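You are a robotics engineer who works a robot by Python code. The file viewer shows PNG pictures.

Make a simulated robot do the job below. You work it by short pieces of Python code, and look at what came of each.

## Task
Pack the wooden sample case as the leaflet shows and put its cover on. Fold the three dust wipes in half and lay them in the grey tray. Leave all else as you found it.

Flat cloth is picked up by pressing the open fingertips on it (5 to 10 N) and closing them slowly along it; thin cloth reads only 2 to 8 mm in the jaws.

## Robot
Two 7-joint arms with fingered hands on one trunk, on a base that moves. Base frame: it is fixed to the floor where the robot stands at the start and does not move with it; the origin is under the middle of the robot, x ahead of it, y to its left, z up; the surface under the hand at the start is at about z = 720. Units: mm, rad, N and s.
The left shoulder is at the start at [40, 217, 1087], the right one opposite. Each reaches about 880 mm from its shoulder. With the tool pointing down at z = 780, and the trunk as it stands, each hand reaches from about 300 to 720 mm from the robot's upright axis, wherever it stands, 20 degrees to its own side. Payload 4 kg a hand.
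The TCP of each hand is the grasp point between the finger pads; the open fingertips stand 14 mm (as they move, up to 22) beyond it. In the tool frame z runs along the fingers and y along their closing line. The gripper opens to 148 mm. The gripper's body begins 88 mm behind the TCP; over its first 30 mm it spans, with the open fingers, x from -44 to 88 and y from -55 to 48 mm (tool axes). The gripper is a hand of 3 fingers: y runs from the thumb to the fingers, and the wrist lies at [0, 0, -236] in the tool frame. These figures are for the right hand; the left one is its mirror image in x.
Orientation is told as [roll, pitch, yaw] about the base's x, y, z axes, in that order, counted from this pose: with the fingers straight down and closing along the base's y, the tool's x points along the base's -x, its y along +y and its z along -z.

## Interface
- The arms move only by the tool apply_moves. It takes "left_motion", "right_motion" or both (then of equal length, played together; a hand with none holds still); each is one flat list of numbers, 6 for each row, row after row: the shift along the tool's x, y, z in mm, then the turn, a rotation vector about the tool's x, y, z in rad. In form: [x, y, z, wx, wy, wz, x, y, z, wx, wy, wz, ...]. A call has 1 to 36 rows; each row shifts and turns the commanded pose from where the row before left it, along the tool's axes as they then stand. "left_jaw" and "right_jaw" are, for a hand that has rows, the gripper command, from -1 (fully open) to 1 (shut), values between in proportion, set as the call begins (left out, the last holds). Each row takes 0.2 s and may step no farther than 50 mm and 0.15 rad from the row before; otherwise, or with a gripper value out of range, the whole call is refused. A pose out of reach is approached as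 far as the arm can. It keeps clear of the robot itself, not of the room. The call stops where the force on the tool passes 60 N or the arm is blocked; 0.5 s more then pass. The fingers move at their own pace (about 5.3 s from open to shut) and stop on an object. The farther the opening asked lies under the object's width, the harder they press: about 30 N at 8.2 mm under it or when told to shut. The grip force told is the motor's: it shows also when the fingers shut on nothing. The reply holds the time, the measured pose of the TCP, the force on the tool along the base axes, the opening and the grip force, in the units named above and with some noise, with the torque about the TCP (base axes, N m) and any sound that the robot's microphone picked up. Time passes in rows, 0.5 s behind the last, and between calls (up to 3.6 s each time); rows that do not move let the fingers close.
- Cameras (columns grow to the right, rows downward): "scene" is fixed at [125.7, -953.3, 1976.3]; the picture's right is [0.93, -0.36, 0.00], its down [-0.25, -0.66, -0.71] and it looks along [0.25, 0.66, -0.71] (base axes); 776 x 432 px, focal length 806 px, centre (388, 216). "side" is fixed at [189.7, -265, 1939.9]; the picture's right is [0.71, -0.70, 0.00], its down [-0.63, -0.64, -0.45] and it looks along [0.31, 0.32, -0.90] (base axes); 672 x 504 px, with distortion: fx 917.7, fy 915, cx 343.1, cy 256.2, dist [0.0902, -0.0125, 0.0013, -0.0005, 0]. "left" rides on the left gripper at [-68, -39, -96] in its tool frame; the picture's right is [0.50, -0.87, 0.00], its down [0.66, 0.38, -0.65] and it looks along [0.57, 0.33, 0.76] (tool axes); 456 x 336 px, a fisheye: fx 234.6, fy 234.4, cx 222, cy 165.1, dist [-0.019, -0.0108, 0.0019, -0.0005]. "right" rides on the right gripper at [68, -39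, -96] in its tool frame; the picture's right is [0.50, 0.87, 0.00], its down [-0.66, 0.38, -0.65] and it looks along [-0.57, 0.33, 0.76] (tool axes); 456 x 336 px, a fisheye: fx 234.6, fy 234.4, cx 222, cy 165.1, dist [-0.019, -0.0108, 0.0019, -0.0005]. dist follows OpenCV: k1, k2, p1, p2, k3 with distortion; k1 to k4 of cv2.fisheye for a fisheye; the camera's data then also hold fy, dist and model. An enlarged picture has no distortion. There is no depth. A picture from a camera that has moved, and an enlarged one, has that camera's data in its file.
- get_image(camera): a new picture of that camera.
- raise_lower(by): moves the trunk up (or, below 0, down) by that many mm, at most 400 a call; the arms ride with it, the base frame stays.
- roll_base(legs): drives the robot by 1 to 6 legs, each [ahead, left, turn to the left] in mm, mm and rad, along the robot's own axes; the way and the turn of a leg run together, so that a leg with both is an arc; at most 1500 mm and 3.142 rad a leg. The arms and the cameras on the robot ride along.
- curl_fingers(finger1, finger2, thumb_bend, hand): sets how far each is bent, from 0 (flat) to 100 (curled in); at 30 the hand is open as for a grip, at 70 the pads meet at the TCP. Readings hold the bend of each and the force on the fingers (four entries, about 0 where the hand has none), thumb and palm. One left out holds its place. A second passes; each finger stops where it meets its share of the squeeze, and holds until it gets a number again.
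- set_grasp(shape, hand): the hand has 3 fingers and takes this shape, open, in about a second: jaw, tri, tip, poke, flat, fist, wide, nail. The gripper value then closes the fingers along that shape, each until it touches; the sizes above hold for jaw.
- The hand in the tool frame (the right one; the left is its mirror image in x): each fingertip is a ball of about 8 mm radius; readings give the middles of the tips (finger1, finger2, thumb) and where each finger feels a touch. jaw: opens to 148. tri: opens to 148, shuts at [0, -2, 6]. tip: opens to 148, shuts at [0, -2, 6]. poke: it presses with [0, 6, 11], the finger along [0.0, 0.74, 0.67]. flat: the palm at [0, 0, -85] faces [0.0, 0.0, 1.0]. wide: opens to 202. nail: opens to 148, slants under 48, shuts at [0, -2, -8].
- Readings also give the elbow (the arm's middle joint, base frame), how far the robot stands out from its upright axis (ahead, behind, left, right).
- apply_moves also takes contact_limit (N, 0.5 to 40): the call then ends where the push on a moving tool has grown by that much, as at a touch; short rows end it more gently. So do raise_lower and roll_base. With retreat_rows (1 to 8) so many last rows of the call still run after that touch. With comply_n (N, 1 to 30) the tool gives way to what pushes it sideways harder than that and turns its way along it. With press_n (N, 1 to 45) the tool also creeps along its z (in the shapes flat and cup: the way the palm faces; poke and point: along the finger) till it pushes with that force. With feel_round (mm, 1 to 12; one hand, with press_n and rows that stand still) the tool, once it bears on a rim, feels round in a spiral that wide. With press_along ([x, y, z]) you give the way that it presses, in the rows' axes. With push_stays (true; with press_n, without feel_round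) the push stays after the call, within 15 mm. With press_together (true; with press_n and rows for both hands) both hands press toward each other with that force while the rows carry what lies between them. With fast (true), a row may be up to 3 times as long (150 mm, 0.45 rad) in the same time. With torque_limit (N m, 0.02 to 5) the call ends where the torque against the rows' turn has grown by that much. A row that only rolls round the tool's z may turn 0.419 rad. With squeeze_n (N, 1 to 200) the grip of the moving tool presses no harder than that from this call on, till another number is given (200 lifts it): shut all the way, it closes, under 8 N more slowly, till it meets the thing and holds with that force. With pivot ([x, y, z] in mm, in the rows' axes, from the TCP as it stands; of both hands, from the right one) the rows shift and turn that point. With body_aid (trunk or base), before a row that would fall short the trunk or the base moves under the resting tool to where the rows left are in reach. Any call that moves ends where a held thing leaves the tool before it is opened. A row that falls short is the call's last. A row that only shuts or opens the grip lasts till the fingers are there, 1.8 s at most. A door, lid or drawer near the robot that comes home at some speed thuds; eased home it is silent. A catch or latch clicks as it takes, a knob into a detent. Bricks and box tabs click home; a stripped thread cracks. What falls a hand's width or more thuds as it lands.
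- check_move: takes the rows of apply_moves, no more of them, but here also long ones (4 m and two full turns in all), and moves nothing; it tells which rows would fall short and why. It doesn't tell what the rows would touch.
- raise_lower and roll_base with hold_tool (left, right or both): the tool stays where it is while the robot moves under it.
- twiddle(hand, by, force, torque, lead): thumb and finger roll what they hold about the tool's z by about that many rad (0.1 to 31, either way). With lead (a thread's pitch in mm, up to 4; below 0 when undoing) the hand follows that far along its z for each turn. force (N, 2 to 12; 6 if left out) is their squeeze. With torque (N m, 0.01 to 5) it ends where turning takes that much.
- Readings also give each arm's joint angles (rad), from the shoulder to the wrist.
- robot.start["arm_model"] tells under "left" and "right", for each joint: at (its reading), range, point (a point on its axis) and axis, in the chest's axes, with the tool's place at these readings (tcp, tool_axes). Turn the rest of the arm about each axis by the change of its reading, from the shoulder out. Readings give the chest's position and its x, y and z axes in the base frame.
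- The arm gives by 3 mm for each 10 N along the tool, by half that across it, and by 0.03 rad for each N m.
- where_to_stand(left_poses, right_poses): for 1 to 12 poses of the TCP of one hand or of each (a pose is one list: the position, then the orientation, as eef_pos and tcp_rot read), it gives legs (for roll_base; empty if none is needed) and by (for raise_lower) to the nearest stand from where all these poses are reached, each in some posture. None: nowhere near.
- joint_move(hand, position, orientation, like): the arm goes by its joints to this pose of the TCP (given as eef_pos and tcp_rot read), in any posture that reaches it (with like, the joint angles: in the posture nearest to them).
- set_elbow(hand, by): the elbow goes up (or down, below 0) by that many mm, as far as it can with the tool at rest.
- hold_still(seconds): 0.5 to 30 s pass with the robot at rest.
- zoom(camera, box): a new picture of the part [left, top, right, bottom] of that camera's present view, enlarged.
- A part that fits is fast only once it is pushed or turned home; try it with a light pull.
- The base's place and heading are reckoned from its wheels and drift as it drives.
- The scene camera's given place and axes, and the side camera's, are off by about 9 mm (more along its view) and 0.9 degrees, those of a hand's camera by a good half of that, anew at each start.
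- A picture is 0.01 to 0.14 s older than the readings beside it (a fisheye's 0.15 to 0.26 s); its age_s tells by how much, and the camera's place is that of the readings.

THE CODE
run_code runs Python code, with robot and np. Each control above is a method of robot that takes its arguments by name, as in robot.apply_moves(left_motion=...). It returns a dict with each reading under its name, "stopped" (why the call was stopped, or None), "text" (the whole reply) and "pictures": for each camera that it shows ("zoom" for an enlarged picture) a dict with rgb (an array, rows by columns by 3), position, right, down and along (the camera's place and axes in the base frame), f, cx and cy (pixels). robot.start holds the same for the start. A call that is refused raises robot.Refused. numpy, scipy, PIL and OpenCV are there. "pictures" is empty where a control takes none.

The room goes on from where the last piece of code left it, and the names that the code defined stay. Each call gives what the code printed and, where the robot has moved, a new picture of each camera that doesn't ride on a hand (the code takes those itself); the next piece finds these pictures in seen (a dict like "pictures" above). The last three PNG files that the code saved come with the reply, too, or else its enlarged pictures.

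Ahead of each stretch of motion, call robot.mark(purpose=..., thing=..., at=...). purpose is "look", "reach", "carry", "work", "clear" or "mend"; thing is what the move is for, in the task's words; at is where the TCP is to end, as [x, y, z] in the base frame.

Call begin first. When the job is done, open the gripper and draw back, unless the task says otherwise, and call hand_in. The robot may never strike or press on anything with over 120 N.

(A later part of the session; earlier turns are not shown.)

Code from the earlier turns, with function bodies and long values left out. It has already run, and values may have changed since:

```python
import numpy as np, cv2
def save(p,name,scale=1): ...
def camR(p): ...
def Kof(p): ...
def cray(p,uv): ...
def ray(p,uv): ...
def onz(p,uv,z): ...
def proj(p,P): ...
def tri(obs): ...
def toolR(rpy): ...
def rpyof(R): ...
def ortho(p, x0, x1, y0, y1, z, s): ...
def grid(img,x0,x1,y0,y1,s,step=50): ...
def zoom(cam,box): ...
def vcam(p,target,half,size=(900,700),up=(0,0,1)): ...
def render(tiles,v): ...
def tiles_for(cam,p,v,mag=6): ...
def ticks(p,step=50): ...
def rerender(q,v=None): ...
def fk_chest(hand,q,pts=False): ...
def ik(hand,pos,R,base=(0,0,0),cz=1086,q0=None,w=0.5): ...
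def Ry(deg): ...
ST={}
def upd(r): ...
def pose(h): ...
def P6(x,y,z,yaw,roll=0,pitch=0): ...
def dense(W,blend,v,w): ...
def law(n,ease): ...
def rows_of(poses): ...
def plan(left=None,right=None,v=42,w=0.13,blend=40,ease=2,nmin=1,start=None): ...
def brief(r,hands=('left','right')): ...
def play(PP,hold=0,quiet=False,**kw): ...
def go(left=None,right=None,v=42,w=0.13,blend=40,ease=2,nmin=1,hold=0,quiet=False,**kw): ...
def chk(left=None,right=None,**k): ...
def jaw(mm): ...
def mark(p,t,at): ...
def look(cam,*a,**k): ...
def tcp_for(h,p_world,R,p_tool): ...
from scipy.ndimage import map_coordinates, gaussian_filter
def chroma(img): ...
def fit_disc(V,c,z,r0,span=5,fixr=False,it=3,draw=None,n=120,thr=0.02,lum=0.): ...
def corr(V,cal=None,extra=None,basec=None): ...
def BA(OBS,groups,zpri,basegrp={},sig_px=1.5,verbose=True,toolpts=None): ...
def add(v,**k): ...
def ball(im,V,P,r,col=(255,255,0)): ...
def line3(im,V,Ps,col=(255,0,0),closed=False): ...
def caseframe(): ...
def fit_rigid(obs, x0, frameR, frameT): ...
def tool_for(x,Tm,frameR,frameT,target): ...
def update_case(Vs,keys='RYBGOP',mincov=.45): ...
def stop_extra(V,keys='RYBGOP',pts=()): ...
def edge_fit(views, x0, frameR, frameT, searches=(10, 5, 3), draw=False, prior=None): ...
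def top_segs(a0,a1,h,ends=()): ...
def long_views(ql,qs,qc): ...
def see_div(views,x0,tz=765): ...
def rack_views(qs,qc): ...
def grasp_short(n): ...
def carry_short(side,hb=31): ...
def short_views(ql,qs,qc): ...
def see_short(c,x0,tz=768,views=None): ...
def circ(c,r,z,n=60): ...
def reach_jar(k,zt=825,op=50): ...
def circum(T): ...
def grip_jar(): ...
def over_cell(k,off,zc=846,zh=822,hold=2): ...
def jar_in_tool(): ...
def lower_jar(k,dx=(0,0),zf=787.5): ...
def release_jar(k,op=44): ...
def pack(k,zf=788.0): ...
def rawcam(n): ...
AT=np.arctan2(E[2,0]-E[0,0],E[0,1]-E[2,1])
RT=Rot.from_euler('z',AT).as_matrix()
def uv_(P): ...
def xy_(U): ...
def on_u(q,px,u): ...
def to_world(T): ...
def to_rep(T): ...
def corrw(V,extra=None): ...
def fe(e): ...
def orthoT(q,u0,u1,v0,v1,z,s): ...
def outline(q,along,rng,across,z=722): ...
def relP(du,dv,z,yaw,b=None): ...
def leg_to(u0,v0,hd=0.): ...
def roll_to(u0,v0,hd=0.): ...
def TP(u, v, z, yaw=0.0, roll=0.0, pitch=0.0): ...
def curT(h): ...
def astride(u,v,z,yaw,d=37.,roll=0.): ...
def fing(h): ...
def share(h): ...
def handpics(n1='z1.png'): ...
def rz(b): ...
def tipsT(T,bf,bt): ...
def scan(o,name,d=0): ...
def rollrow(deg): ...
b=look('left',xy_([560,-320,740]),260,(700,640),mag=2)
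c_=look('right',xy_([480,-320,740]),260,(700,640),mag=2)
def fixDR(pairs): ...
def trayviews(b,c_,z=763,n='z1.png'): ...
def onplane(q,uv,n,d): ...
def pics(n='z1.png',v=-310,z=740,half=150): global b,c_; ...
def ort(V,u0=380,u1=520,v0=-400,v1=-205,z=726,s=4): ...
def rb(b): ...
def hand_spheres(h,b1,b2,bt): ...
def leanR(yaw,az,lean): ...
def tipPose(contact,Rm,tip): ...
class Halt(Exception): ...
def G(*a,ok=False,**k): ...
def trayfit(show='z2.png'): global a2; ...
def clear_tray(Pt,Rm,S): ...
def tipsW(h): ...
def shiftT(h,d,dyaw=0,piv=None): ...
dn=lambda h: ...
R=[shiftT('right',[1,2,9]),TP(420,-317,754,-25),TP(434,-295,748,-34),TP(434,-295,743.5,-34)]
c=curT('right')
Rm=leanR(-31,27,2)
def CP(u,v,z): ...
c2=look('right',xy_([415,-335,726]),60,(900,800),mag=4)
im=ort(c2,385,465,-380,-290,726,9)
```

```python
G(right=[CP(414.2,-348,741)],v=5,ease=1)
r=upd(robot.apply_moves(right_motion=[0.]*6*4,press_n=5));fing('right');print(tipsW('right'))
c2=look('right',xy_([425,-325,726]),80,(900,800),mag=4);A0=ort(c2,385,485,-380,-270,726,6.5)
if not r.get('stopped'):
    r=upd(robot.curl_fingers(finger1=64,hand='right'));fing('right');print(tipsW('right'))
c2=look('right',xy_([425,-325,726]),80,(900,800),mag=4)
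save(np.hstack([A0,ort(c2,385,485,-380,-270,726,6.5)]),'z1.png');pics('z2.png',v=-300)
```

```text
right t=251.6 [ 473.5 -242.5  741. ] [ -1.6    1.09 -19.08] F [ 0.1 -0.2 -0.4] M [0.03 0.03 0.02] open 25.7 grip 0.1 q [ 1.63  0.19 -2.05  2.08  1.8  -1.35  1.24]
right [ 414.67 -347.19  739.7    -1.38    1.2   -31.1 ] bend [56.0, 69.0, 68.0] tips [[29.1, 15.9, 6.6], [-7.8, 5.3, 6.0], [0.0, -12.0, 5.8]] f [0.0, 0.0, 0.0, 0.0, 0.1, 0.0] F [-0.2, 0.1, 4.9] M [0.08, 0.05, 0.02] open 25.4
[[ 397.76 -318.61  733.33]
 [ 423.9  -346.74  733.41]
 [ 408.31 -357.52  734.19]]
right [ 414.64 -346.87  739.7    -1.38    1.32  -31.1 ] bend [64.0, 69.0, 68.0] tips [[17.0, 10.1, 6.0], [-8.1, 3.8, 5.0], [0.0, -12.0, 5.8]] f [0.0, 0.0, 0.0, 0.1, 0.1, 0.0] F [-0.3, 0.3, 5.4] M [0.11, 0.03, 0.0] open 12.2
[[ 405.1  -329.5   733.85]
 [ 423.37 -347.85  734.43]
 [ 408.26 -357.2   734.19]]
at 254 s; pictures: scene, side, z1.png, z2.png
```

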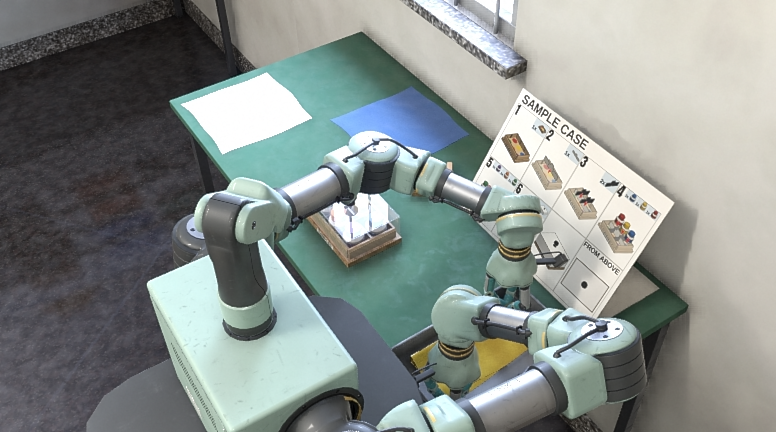

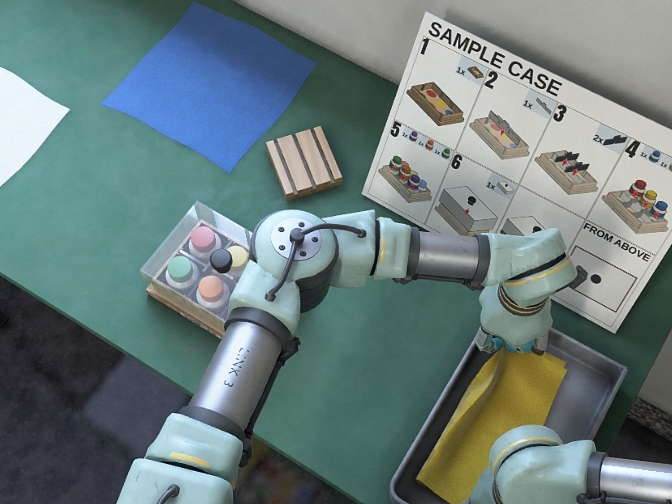

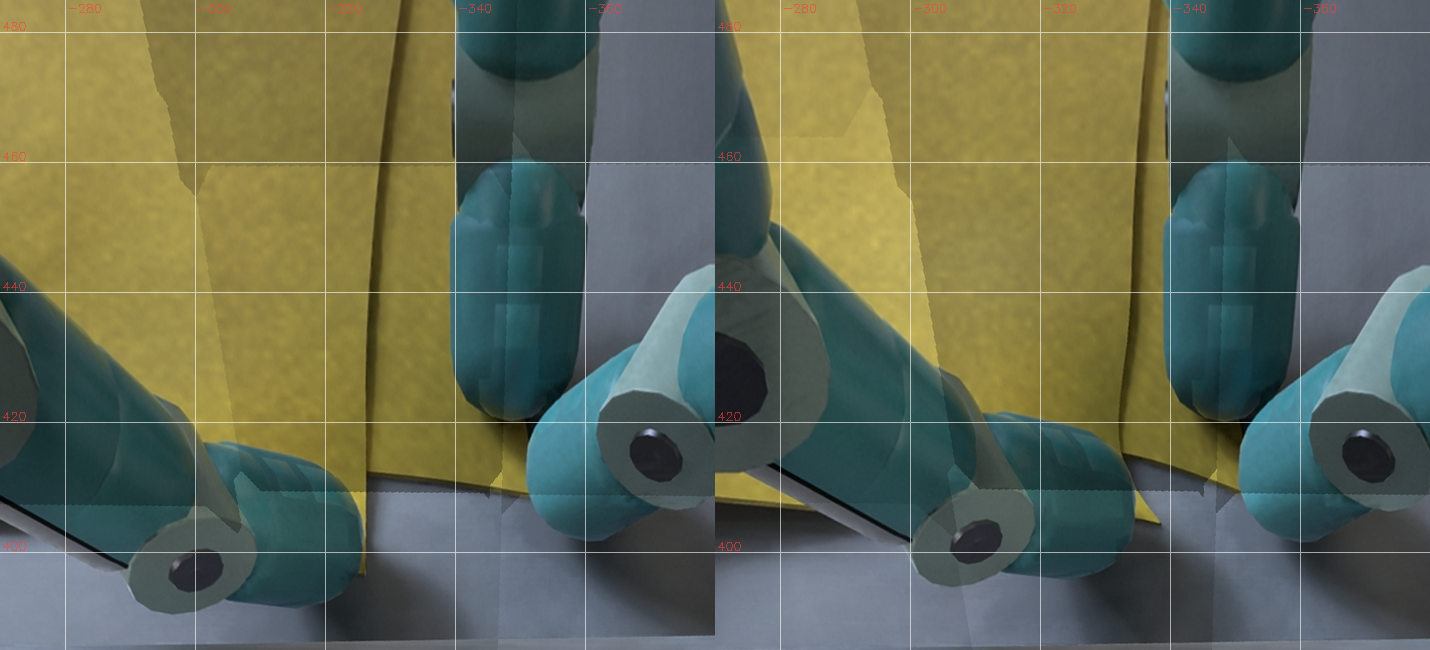

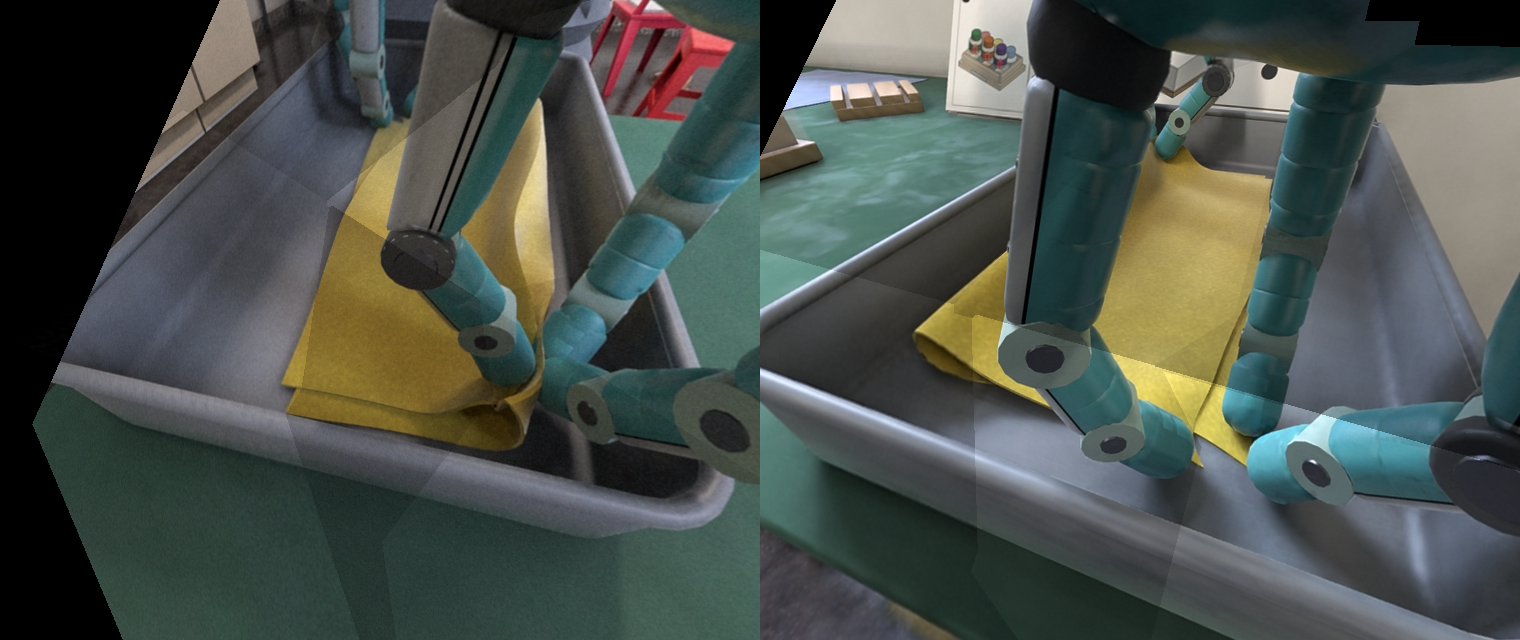

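```python
r=upd(robot.curl_fingers(finger1=70,hand='right'));fing('right');print(tipsW('right'))
c2=look('right',xy_([425,-325,726]),80,(900,800),mag=4)
save(ort(c2,385,485,-380,-230,726,6.5),'z1.png');pics('z2.png',v=-300)
```

```text
right [ 414.72 -346.99  739.7    -1.38    1.09  -31.1 ] bend [70.0, 69.0, 68.0] tips [[6.9, 3.9, 5.8], [-8.1, 3.8, 5.0], [0.0, -12.0, 5.8]] f [0.1, 0.0, 0.1, 0.1, 0.0, 0.1] F [0.0, 0.6, 4.6] M [0.05, 0.06, 0.01] open 2.2
[[ 410.65 -340.15  733.94]
 [ 423.47 -347.97  734.46]
 [ 408.36 -357.33  734.19]]
at 254 s; pictures: scene, side, z1.png, z2.png
```

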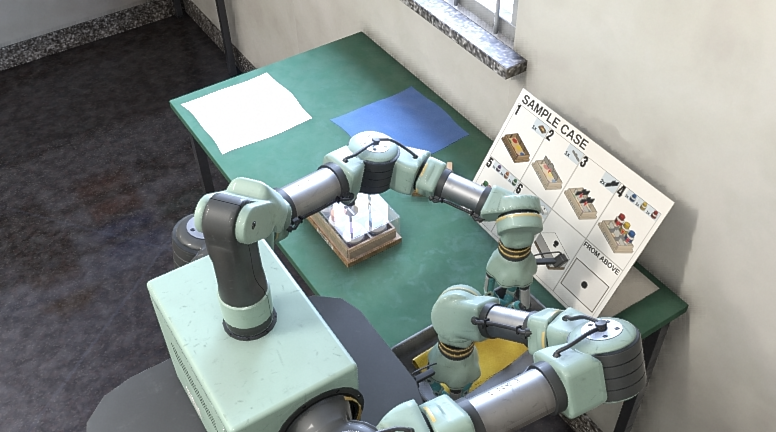

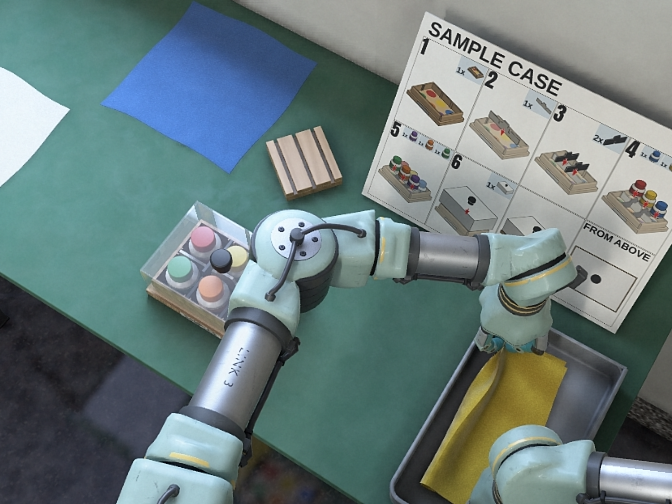

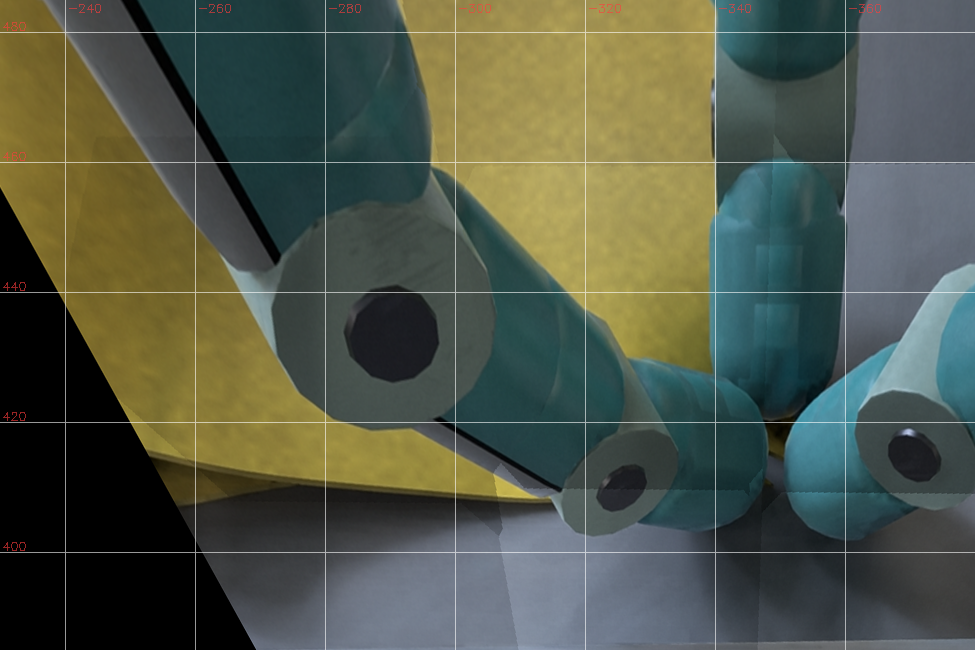

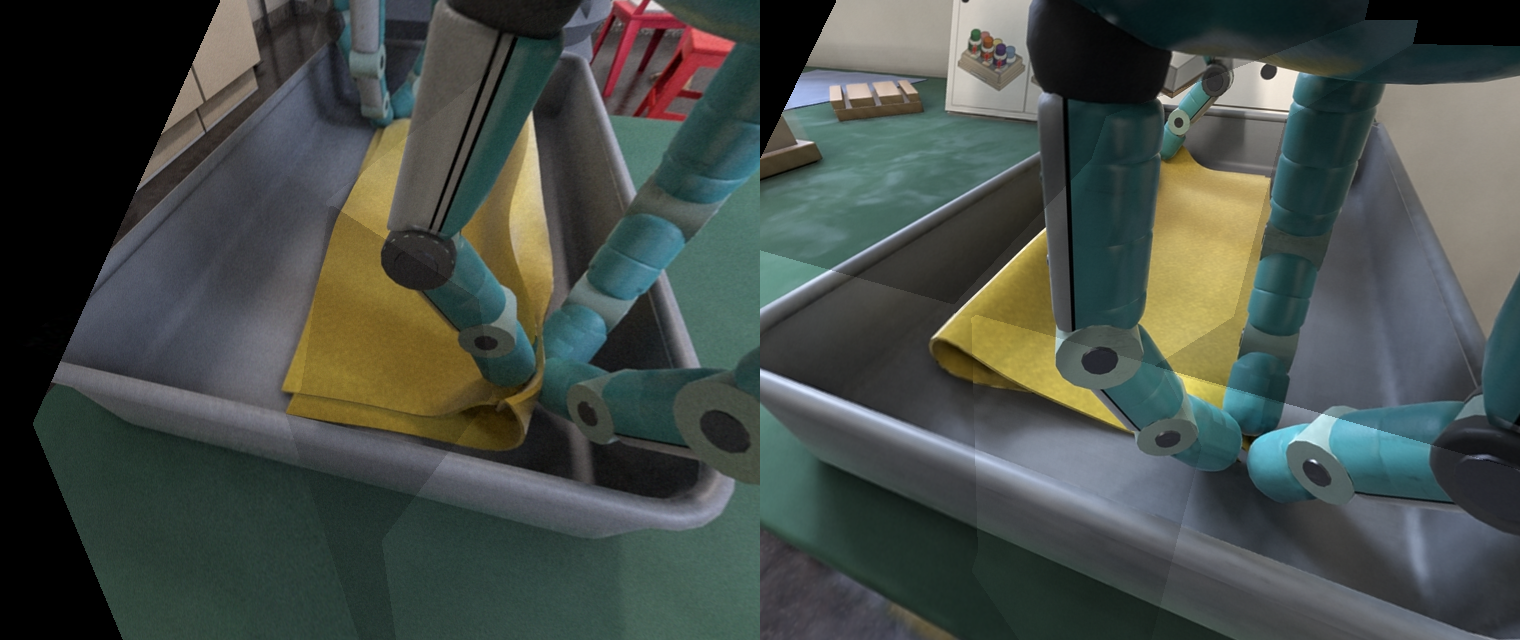

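```python
mark('clear','yellow dust wipe',CP(425,-320,770))
G(right=[CP(414.7,-347,752),CP(425,-325,770)],v=8,blend=8,ease=1,hold=1,ok=True);print(curT('right'))
c2=look('right',xy_([425,-325,726]),80,(900,800),mag=4)
save(ort(c2,385,485,-380,-210,726,6.5),'z1.png');pics('z2.png',v=-300)
```

```text
right t=256.2 [ 478.9 -218.3  767.9] [ -2.12   1.2  -18.62] F [-0.1  0.7 -0.1] M [-0.12 -0.03 -0.01] open 2.5 grip 0.0 q [ 1.69  0.14 -2.01  2.01  1.92 -1.36  1.19]
[ 425.2  -325.1   767.9    -2.12    1.2   -30.64]
at 256 s; pictures: scene, side, z1.png, z2.png
```

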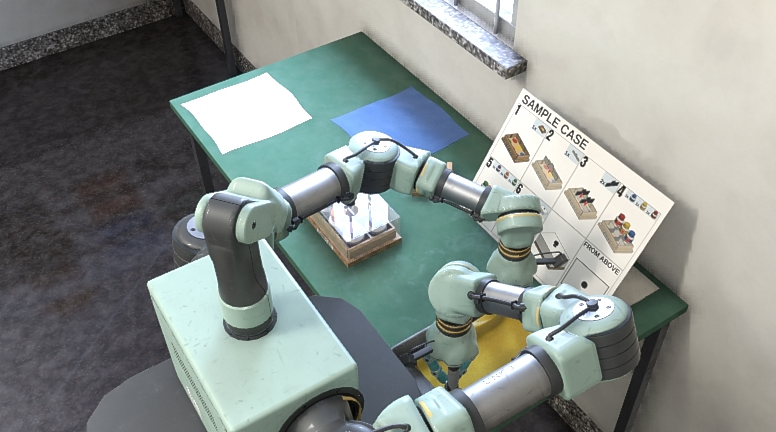

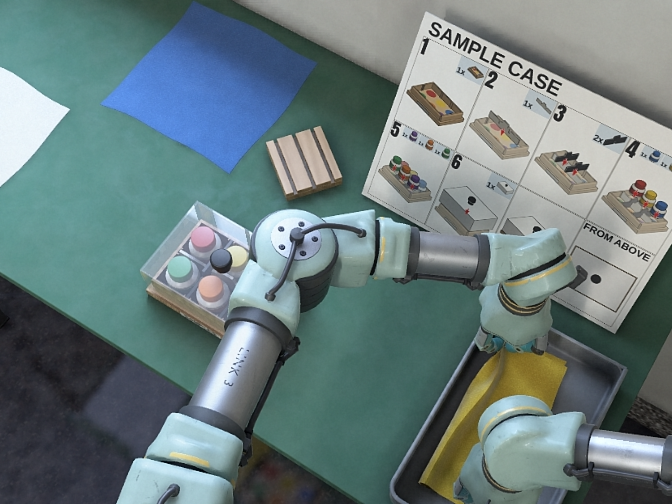

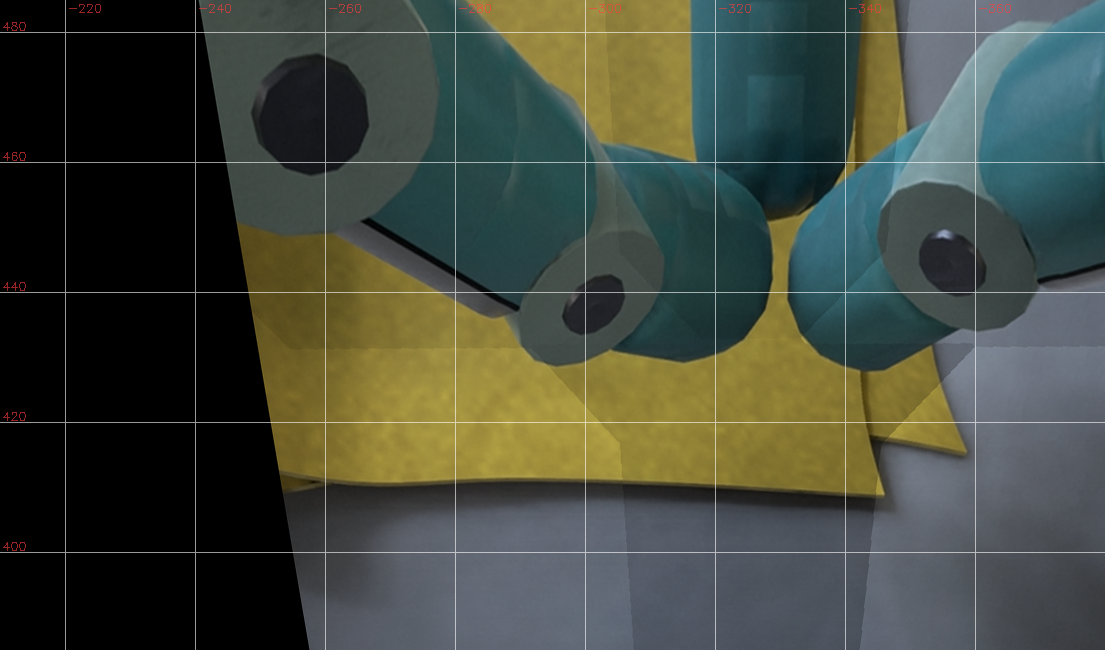

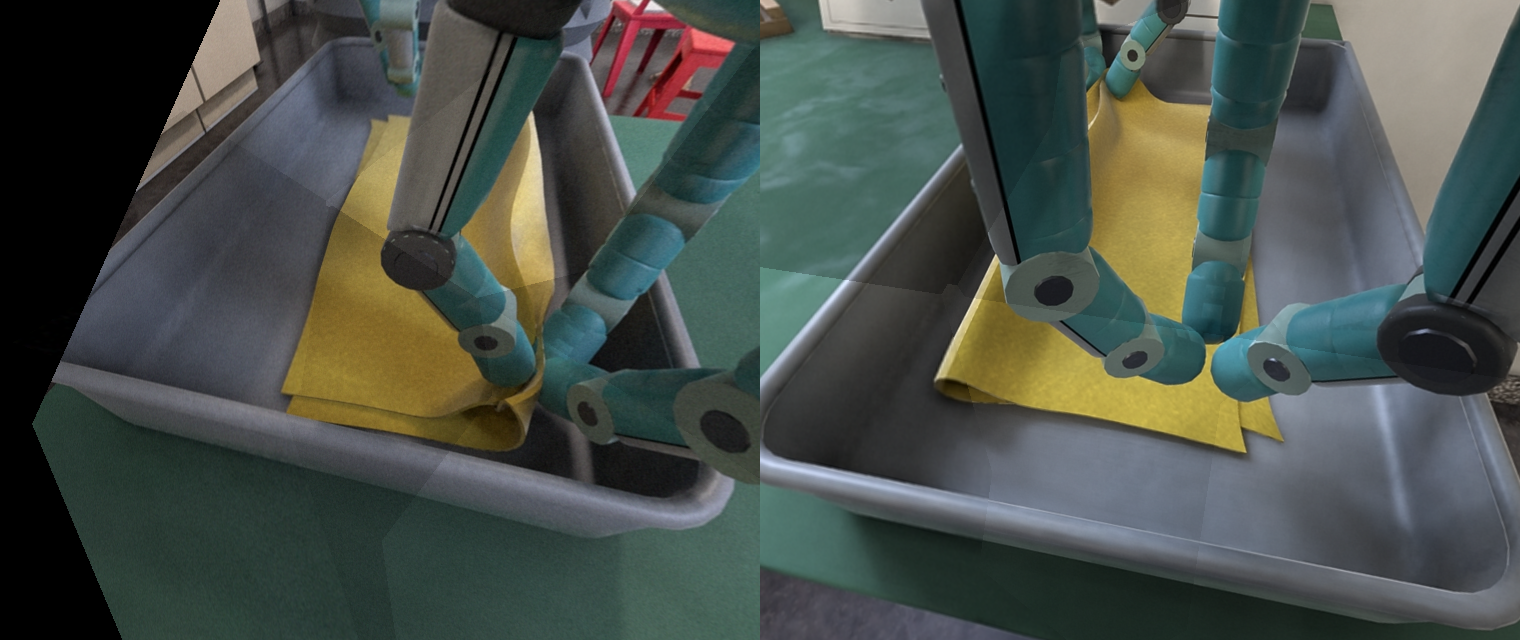

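```python
mark('clear','yellow dust wipe',TP(625,-250,790,0))
r=upd(robot.curl_fingers(thumb_bend=58,hand='left'));fing('left')
G(left=[TP(631,-239,765,0),TP(622,-255,792,0)],right=[TP(428,-300,792,-15)],v=12,blend=8,ease=1,hold=1,ok=True)
print(curT('left'),curT('right'))
pics('z2.png',v=-290,half=130)
a2=look('side',xy_([526,-300,730]),200,(1000,900),mag=4)
save(grid(orthoT(corrw(a2),360,690,-410,-190,727,3),360,690,-410,-190,3,20),'z1.png')
```

```text
left [ 630.82 -238.1   752.      0.      0.      0.07] bend [74.0, 73.0, 57.0] tips [[-3.2, -9.5, 3.8], [6.1, -7.5, 2.7], [1.0, -32.3, 5.2]] f [0.0, 0.1, 0.0, 0.1, 0.1, 0.0] F [-0.4, 0.1, -0.2] M [0.0, -0.08, 0.03] open 7.7
STOPPED: stopped in row 4 (left hand): the held thing left the tool; the commanded pose is now the measured one
left t=258.3 [ 658.1 -104.3  785.5] [-0.11  0.   12.09] F [-0.3  0.5 -0.3] M [-0.12 -0.07  0.03] open 7.7 grip 0.1 q [ 1.48  0.34 -1.64  1.41 -2.18  1.75 -1.02]
right t=258.3 [ 476.6 -197.9  788.3] [-0.4   0.11 -5.9 ] F [0.4 0.3 0.2] M [-0.04  0.07  0.01] open 2.5 grip 0.0 q [ 1.71  0.1  -1.96  2.01  1.94 -1.4   1.01]
[ 624.21 -250.9   785.5    -0.11    0.      0.07] [ 427.2  -304.66  788.3    -0.4     0.11  -17.92]
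at 258 s; pictures: scene, side, z2.png, z1.png
```

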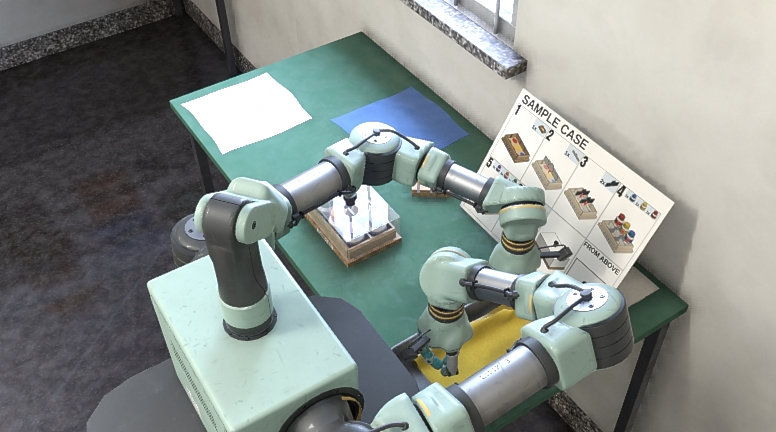

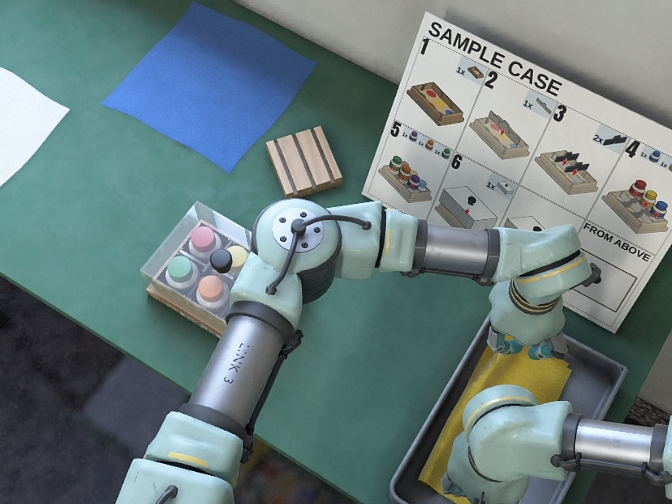

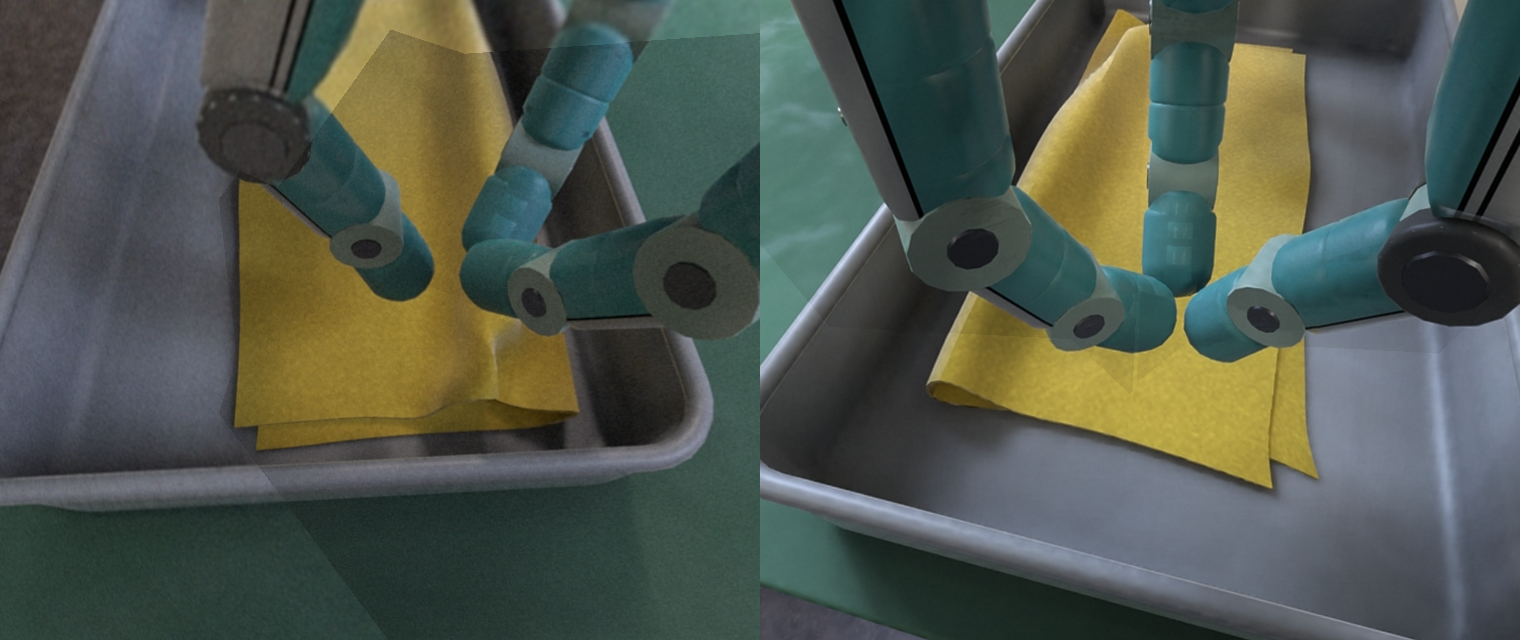

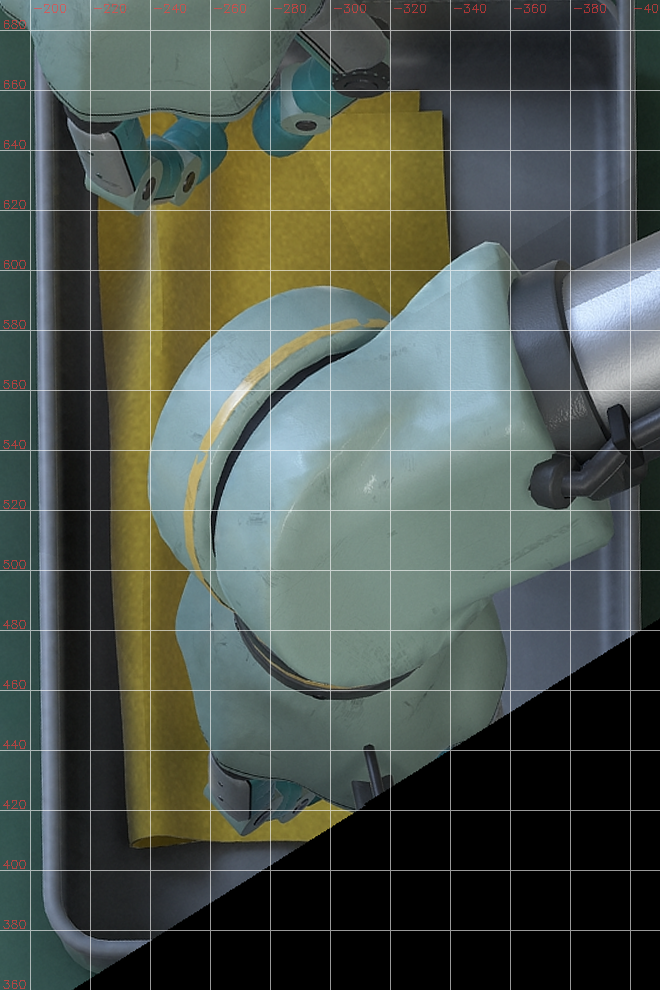

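```python
X,e=tri([(corrw(b),(497,400)),(corrw(c_),(388,27))]);print('wave',uv_(X),e)
sb=look('side',xy_([790,372,722]),190,(1000,1000),mag=4)
sw=look('scene',xy_([500,654,722]),200,(1000,900),mag=6)
A=grid(orthoT(corrw(sb),640,940,225,525,722.5,2.7),640,940,225,525,2.7,20)
B=grid(orthoT(corrw(sw),350,650,505,805,722.5,2.7),350,650,505,805,2.7,20)
save(np.hstack([A,B]),'z1.png')
def outline(q,u0,u1,v0,v1,test,s=3,z=722.5):
    im=orthoT(q,u0,u1,v0,v1,z,s).astype(float);m=test(gaussian_filter(im,(1,1,0))).astype(np.uint8)
    n,lab,st,_=cv2.connectedComponentsWithStats(m);m=lab==1+st[1:,4].argmax()
    U=u1-(np.arange(m.shape[0])+.5)/s;Vv=v1-(np.arange(m.shape[1])+.5)/s;return m,U,Vv
def mids(m,U,Vv,us):
    for u in us:
        j=np.where(m[np.abs(U-u).argmin()])[0]
        if len(j): print('u',u,'v',round(Vv[j[-1]],1),round(Vv[j[0]],1),'mid',round((Vv[j[0]]+Vv[j[-1]])/2,1),'w',round(Vv[j[0]]-Vv[j[-1]],1))
def ends(m,U,Vv,vs):
    for v in vs:
        j=np.where(m[:,np.abs(Vv-v).argmin()])[0]
        if len(j): print('v',v,'u',round(U[j[-1]],1),round(U[j[0]],1))
isblue=lambda im:(im[...,2]>im[...,1]+18)
iswhite=lambda im:(im[...,0]>im[...,1]*.85)&(im.min(2)>150)
m,U,Vv=outline(corrw(sb),640,940,225,525,isblue);mids(m,U,Vv,(675,695,720,790,860,890));ends(m,U,Vv,(260,345,372,400,485))
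m,U,Vv=outline(corrw(sw),350,650,505,805,iswhite);mids(m,U,Vv,(385,403,430,500,570,598,615));ends(m,U,Vv,(540,627,654,681,770))
```

```text
wave [ 646.97 -246.03  734.12] [6.06 6.06]
u 675 v 248.5 496.5 mid 372.5 w 248.0
u 695 v 249.2 495.5 mid 372.3 w 246.3
u 720 v 248.2 495.5 mid 371.8 w 247.3
u 790 v 241.5 495.5 mid 368.5 w 254.0
u 860 v 245.5 492.2 mid 368.8 w 246.7
u 890 v 248.2 494.5 mid 371.3 w 246.3
v 260 u 663.8 914.8
v 345 u 668.8 919.8
v 372 u 667.2 921.5
v 400 u 667.8 920.5
v 485 u 661.5 913.2
u 385 v 530.5 776.5 mid 653.5 w 246.0
u 403 v 531.2 775.8 mid 653.5 w 244.7
u 430 v 529.2 775.2 mid 652.2 w 246.0
u 500 v 522.8 775.5 mid 649.2 w 252.7
u 570 v 526.2 773.2 mid 649.7 w 247.0
u 598 v 528.5 775.2 mid 651.8 w 246.7
u 615 v 536.8 777.2 mid 657.0 w 240.3
v 540 u 375.5 616.5
v 627 u 379.8 631.2
v 654 u 378.8 633.2
v 681 u 379.5 631.2
v 770 u 372.8 624.2
at 258 s; pictures: z1.png
```

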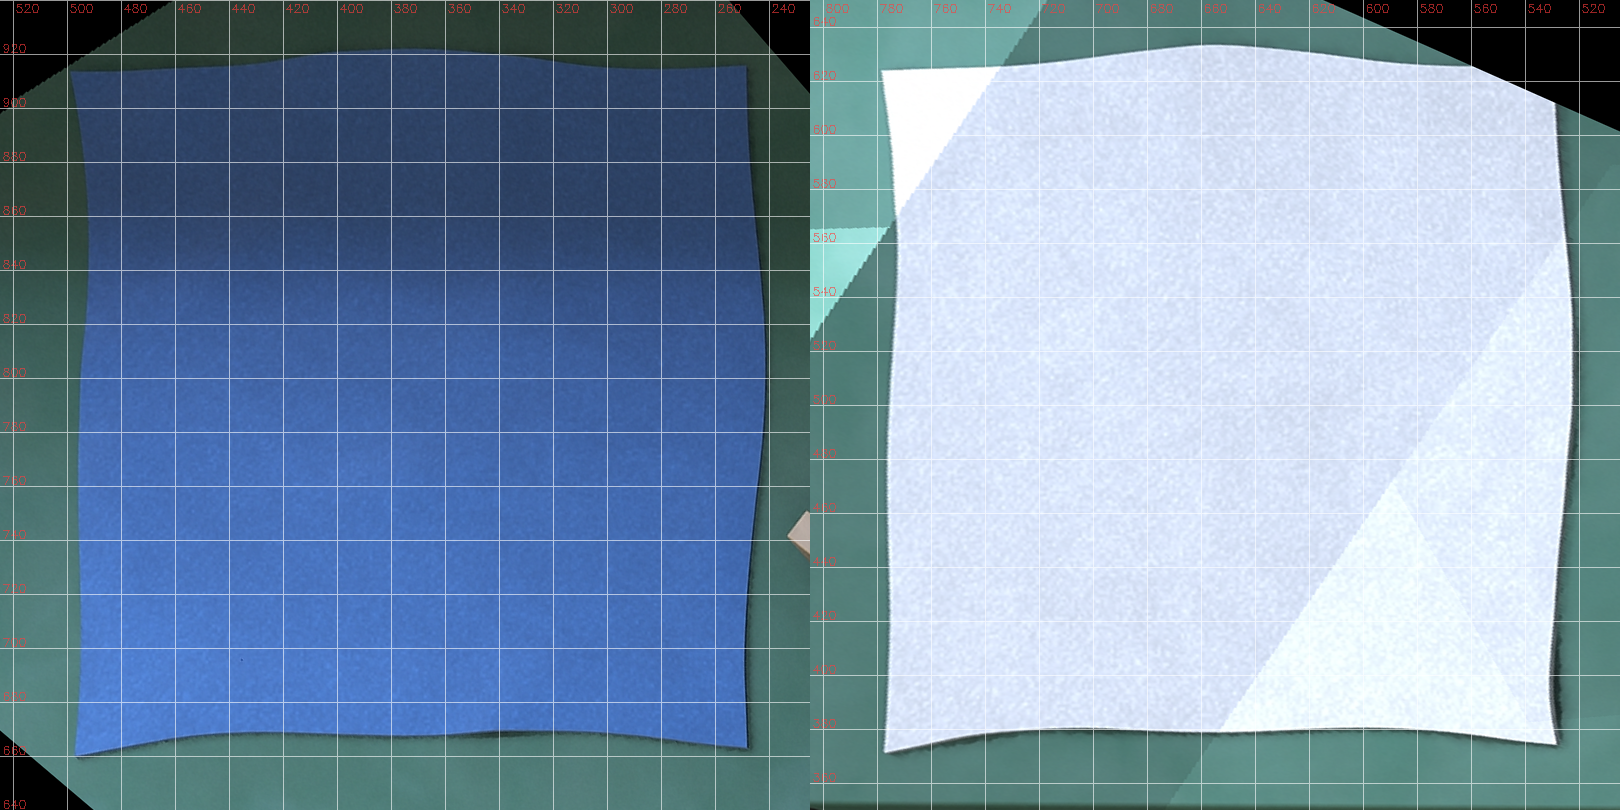

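```python
bw=to_world(np.r_[ST['robot x, y, heading'][:2],0,0,0,ST['robot x, y, heading'][2]]);print(uv_(bw[:3]),np.degrees(bw[5]-AT))
L=[TP(618,-235,850,0),relP(540,230,880,0)];R=[TP(435,-305,850,-5),relP(480,0,875,0),relP(635,0,875,0)]
chk(left=L,right=R,v=40)
chk(left=L+[relP(540,230,880,0)],right=R+[relP(650,0,736,0),relP(640,0,790,0),relP(360,10,790,0)],v=90,w=.3)
PP=plan(left=L,right=R,v=40)
for l_,r_ in zip(PP['left'],PP['right']): print(np.round(uv_(to_world(l_)[:3])),np.round(uv_(to_world(r_)[:3])),round(np.linalg.norm(l_[:2]-r_[:2])))
save(c_,'z1.png')
```

```text
[  68.68 -321.29    0.  ] -1.0152697501806331
11 rows every row is in reach
left fingertips at the last pose, as now bent (base frame): [[620.0, 31.0, 877.0], [611.0, 31.0, 877.0], [621.0, 9.0, 874.0]]
right fingertips at the last pose, as now bent (base frame): [[745.0, -164.0, 869.0], [760.0, -160.0, 869.0], [755.0, -179.0, 869.0]]
11 rows every row is in reach
left fingertips at the last pose, as now bent (base frame): [[620.0, 31.0, 877.0], [611.0, 31.0, 877.0], [621.0, 9.0, 874.0]]
right fingertips at the last pose, as now bent (base frame): [[473.0, -207.0, 784.0], [488.0, -203.0, 784.0], [483.0, -221.0, 784.0]]
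[ 624. -251.  786.] [ 427. -305.  788.] 204
[ 624. -249.  793.] [ 429. -305.  799.] 203
[ 622. -246.  807.] [ 431. -305.  821.] 200
[ 620. -240.  828.] [ 451. -309.  850.] 183
[ 618. -226.  845.] [ 485. -316.  861.] 161
[ 617. -207.  855.] [ 520. -323.  869.] 151
[ 616. -186.  861.] [ 556. -329.  874.] 154
[ 615. -165.  866.] [ 593. -331.  875.] 167
[ 614. -144.  870.] [ 630. -331.  875.] 188
[ 614. -122.  875.] [ 667. -332.  875.] 216
[ 613. -108.  878.] [ 691. -332.  875.] 238
[ 613. -101.  880.] [ 704. -333.  875.] 249
at 258 s; pictures: scene, side, z1.png
```

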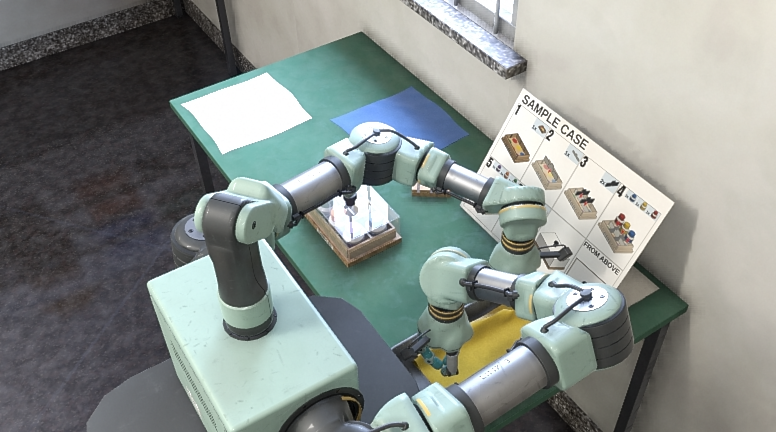

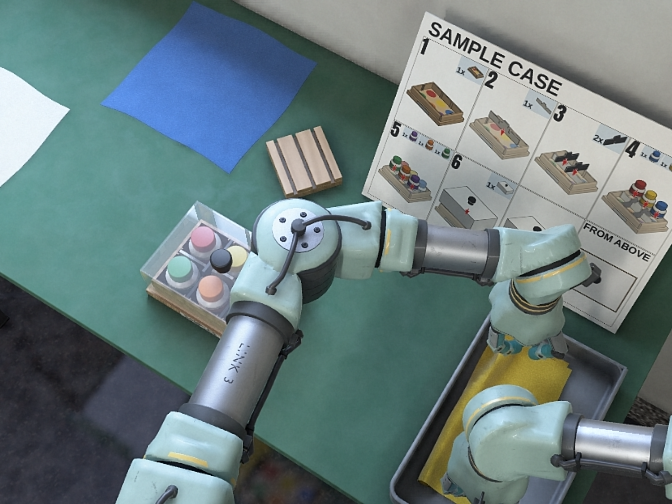

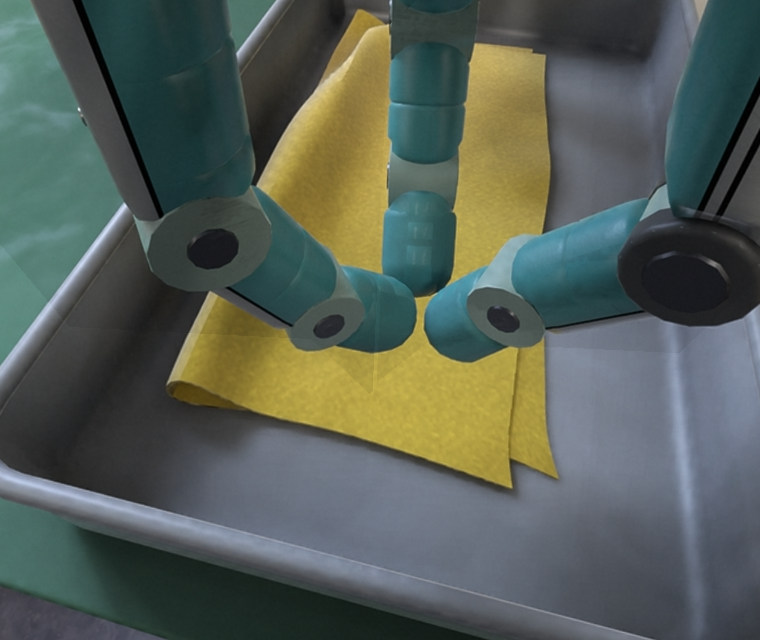

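```python
mark('reach','blue dust wipe',TP(695,393,736,0))
L=[TP(622,-228,825,0),relP(540,240,880,0)];R=[TP(435,-312,860,-5),relP(470,-10,875,0),relP(635,0,875,0)]
G(left=L,right=R,v=40)
r=roll_to(56,393)
if r.get('stopped'): raise Halt(r['stopped'])
print(curT('left'),curT('right'))
c2=look('right',xy_([760,372,722]),220,(1000,900),mag=2.5);b2=look('left',xy_([520,600,722]),260,(1000,900),mag=2.5)
A=grid(orthoT(corrw(c2),630,940,215,525,722.5,2.6),630,940,215,525,2.6,20)
B=grid(orthoT(corrw(b2),350,720,430,805,722.5,2.18),350,720,430,805,2.18,20)
save(np.hstack([A,B[:A.shape[0]]]),'z1.png')
```

```text
left t=261.7 [613.7  50.  880.2] [ 0.    0.17 11.12] F [-0.3 -0.1 -0.5] M [ 0.02 -0.07  0.01] open 7.7 grip 0.1 q [ 1.71  0.71 -1.69  1.58 -2.06  1.87 -1.31]
right t=261.7 [ 753.  -166.5  875.3] [ 0.    0.11 11.29] F [0.8 0.6 0.8] M [-0.12  0.13  0.02] open 2.5 grip 0.0 q [ 1.66 -0.07 -1.71  0.65  2.34 -1.88 -0.25]
leg [-19.012955238352284, 714.1591909055226, 0.017719799936552344]
left t=266.0 [451.3 746.1 880.5] [ 0.   -0.11 11.17] F [ 0.1  0.6 -0.6] M [-0.1   0.    0.02] open 7.7 grip 0.0 q [ 1.71  0.71 -1.69  1.59 -2.07  1.87 -1.3 ]
right t=266.0 [591.  529.6 875.7] [ 0.11  0.11 11.4 ] F [ 0.2  0.4 -0.1] M [-0.09  0.03  0.02] open 2.5 grip 0.0 q [ 1.66 -0.07 -1.71  0.66  2.34 -1.88 -0.25]
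base uv [ 57.76 388.23   0.  ] -0.4423119550498095
[598.98 623.92 880.5    0.    -0.11  -0.84] [690.55 383.08 875.7    0.11   0.11  -0.61]
at 266 s; pictures: scene, side, z1.png
```

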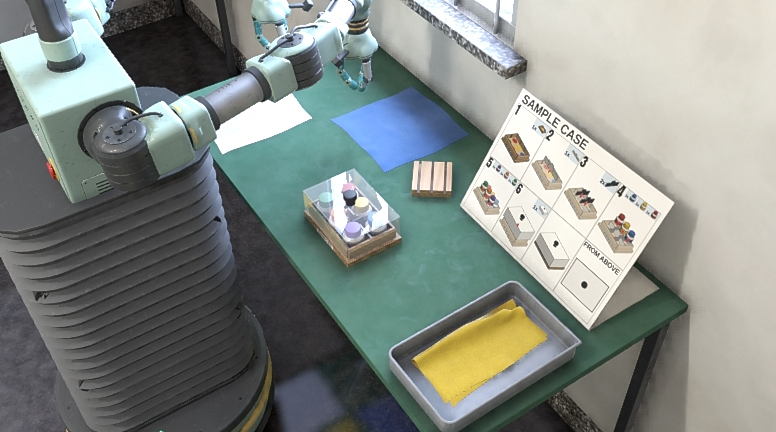

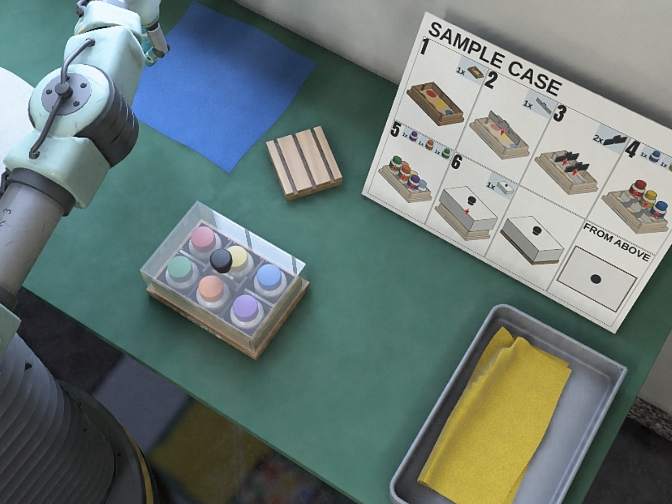

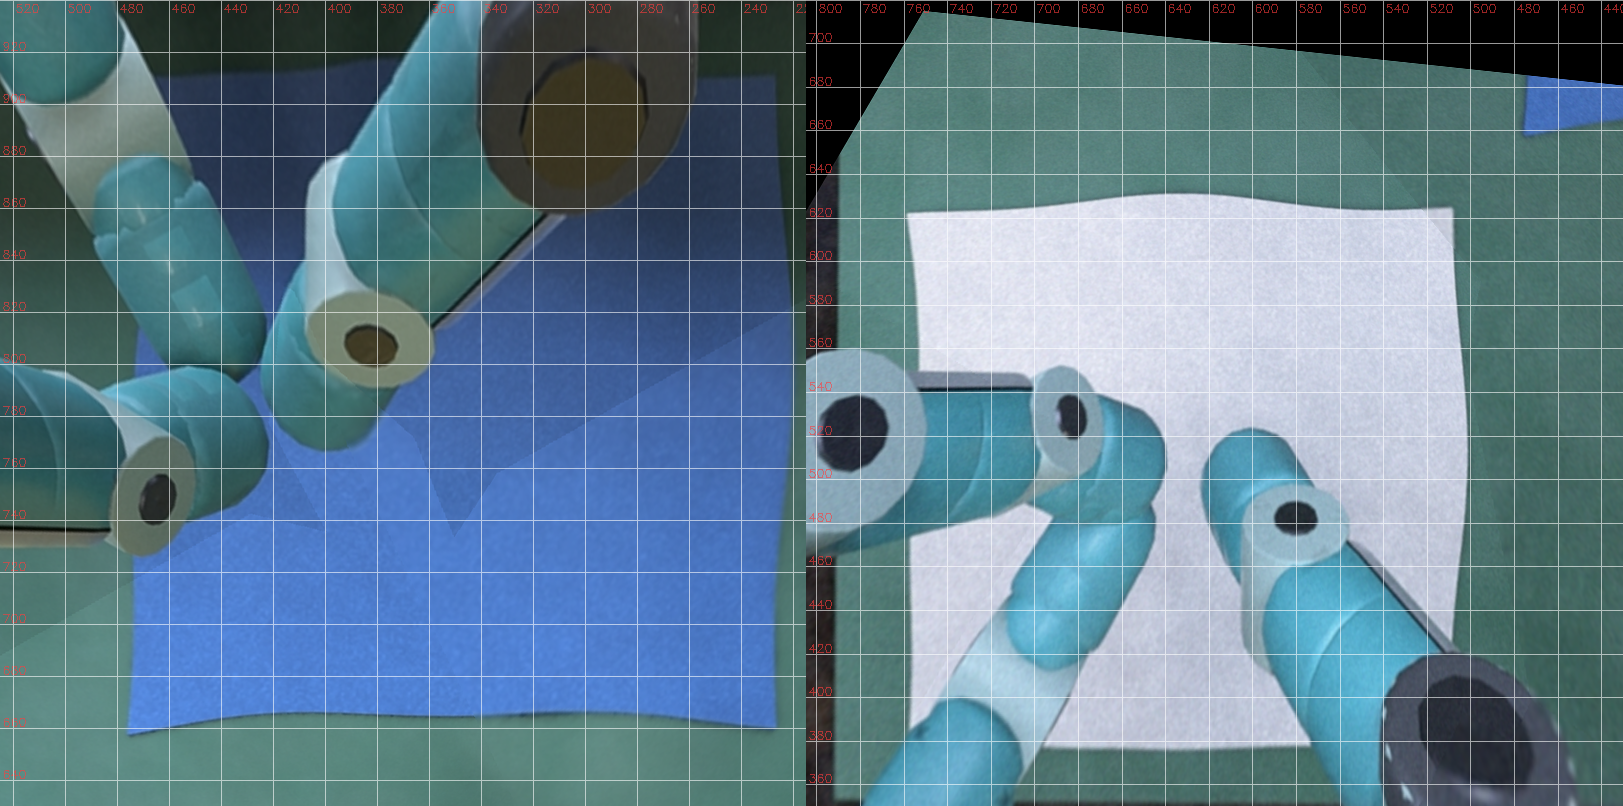

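```python
fixDR([((657.3,476.0),(660,497)),((660,226.5),(663,248)),((911.5,227.3),(915.5,248.5)),((622,758.3),(624,778.5))])
print(curT('right'))
sy=look('side',xy_([526,-300,730]),200,(1000,1000),mag=4)
save(grid(orthoT(corrw(sy),360,690,-410,-190,727,3),360,690,-410,-190,3,20),'z2.png')
r=upd(robot.curl_fingers(finger1=68,finger2=68,thumb_bend=50,hand='right'))
G(right=[TP(695,392.3,770,0,.4),TP(695,392.3,743,0,.4)],v=28,blend=10,hold=1)
fing('right');print(tipsW('right'))
c2=look('right',xy_([690,372,722]),170,(1200,900),mag=2.5)
im=grid(orthoT(corrw(c2),640,760,235,510,722.5,4),640,760,235,510,4,20)
for p in tipsW('right'): cv2.circle(im,(int((510-p[1])*4),int((760-p[0])*4)),4,(255,0,0),-1)
save(im,'z1.png')
```

```text
dtheta 0.14768739313916388 res [[-0.1, 0.1], [-0.6, 0.5], [0.6, -0.1], [0.1, -0.5]] {'b': array([-29. , 402.9]), 'c': array([-5.17,  7.7 ,  0.02])}
[693.58 404.   875.7    0.11   0.11  -0.47]
right t=269.3 [595.5 519.  743. ] [ 0.29  0.11 11.92] F [0.7 0.  0.3] M [-0.01  0.13  0.01] open 36.4 grip 0.2 q [ 1.43 -0.08 -1.7   0.56  2.1  -1.66 -0.43]
right [695.8  392.7  743.     0.29   0.11   0.05] bend [68.0, 68.0, 50.0] tips [[10.6, 5.2, 5.8], [-9.6, 5.9, 5.2], [-0.8, -45.4, 6.1]] f [0.0, 0.0, 0.0, 0.0, 0.0, 0.0] F [0.7, 0.0, 0.3] M [-0.01, 0.13, 0.01] open 36.4
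[[685.18 397.92 737.25]
 [705.38 398.63 737.81]
 [696.63 347.33 736.67]]
at 269 s; pictures: scene, side, z2.png, z1.png
```

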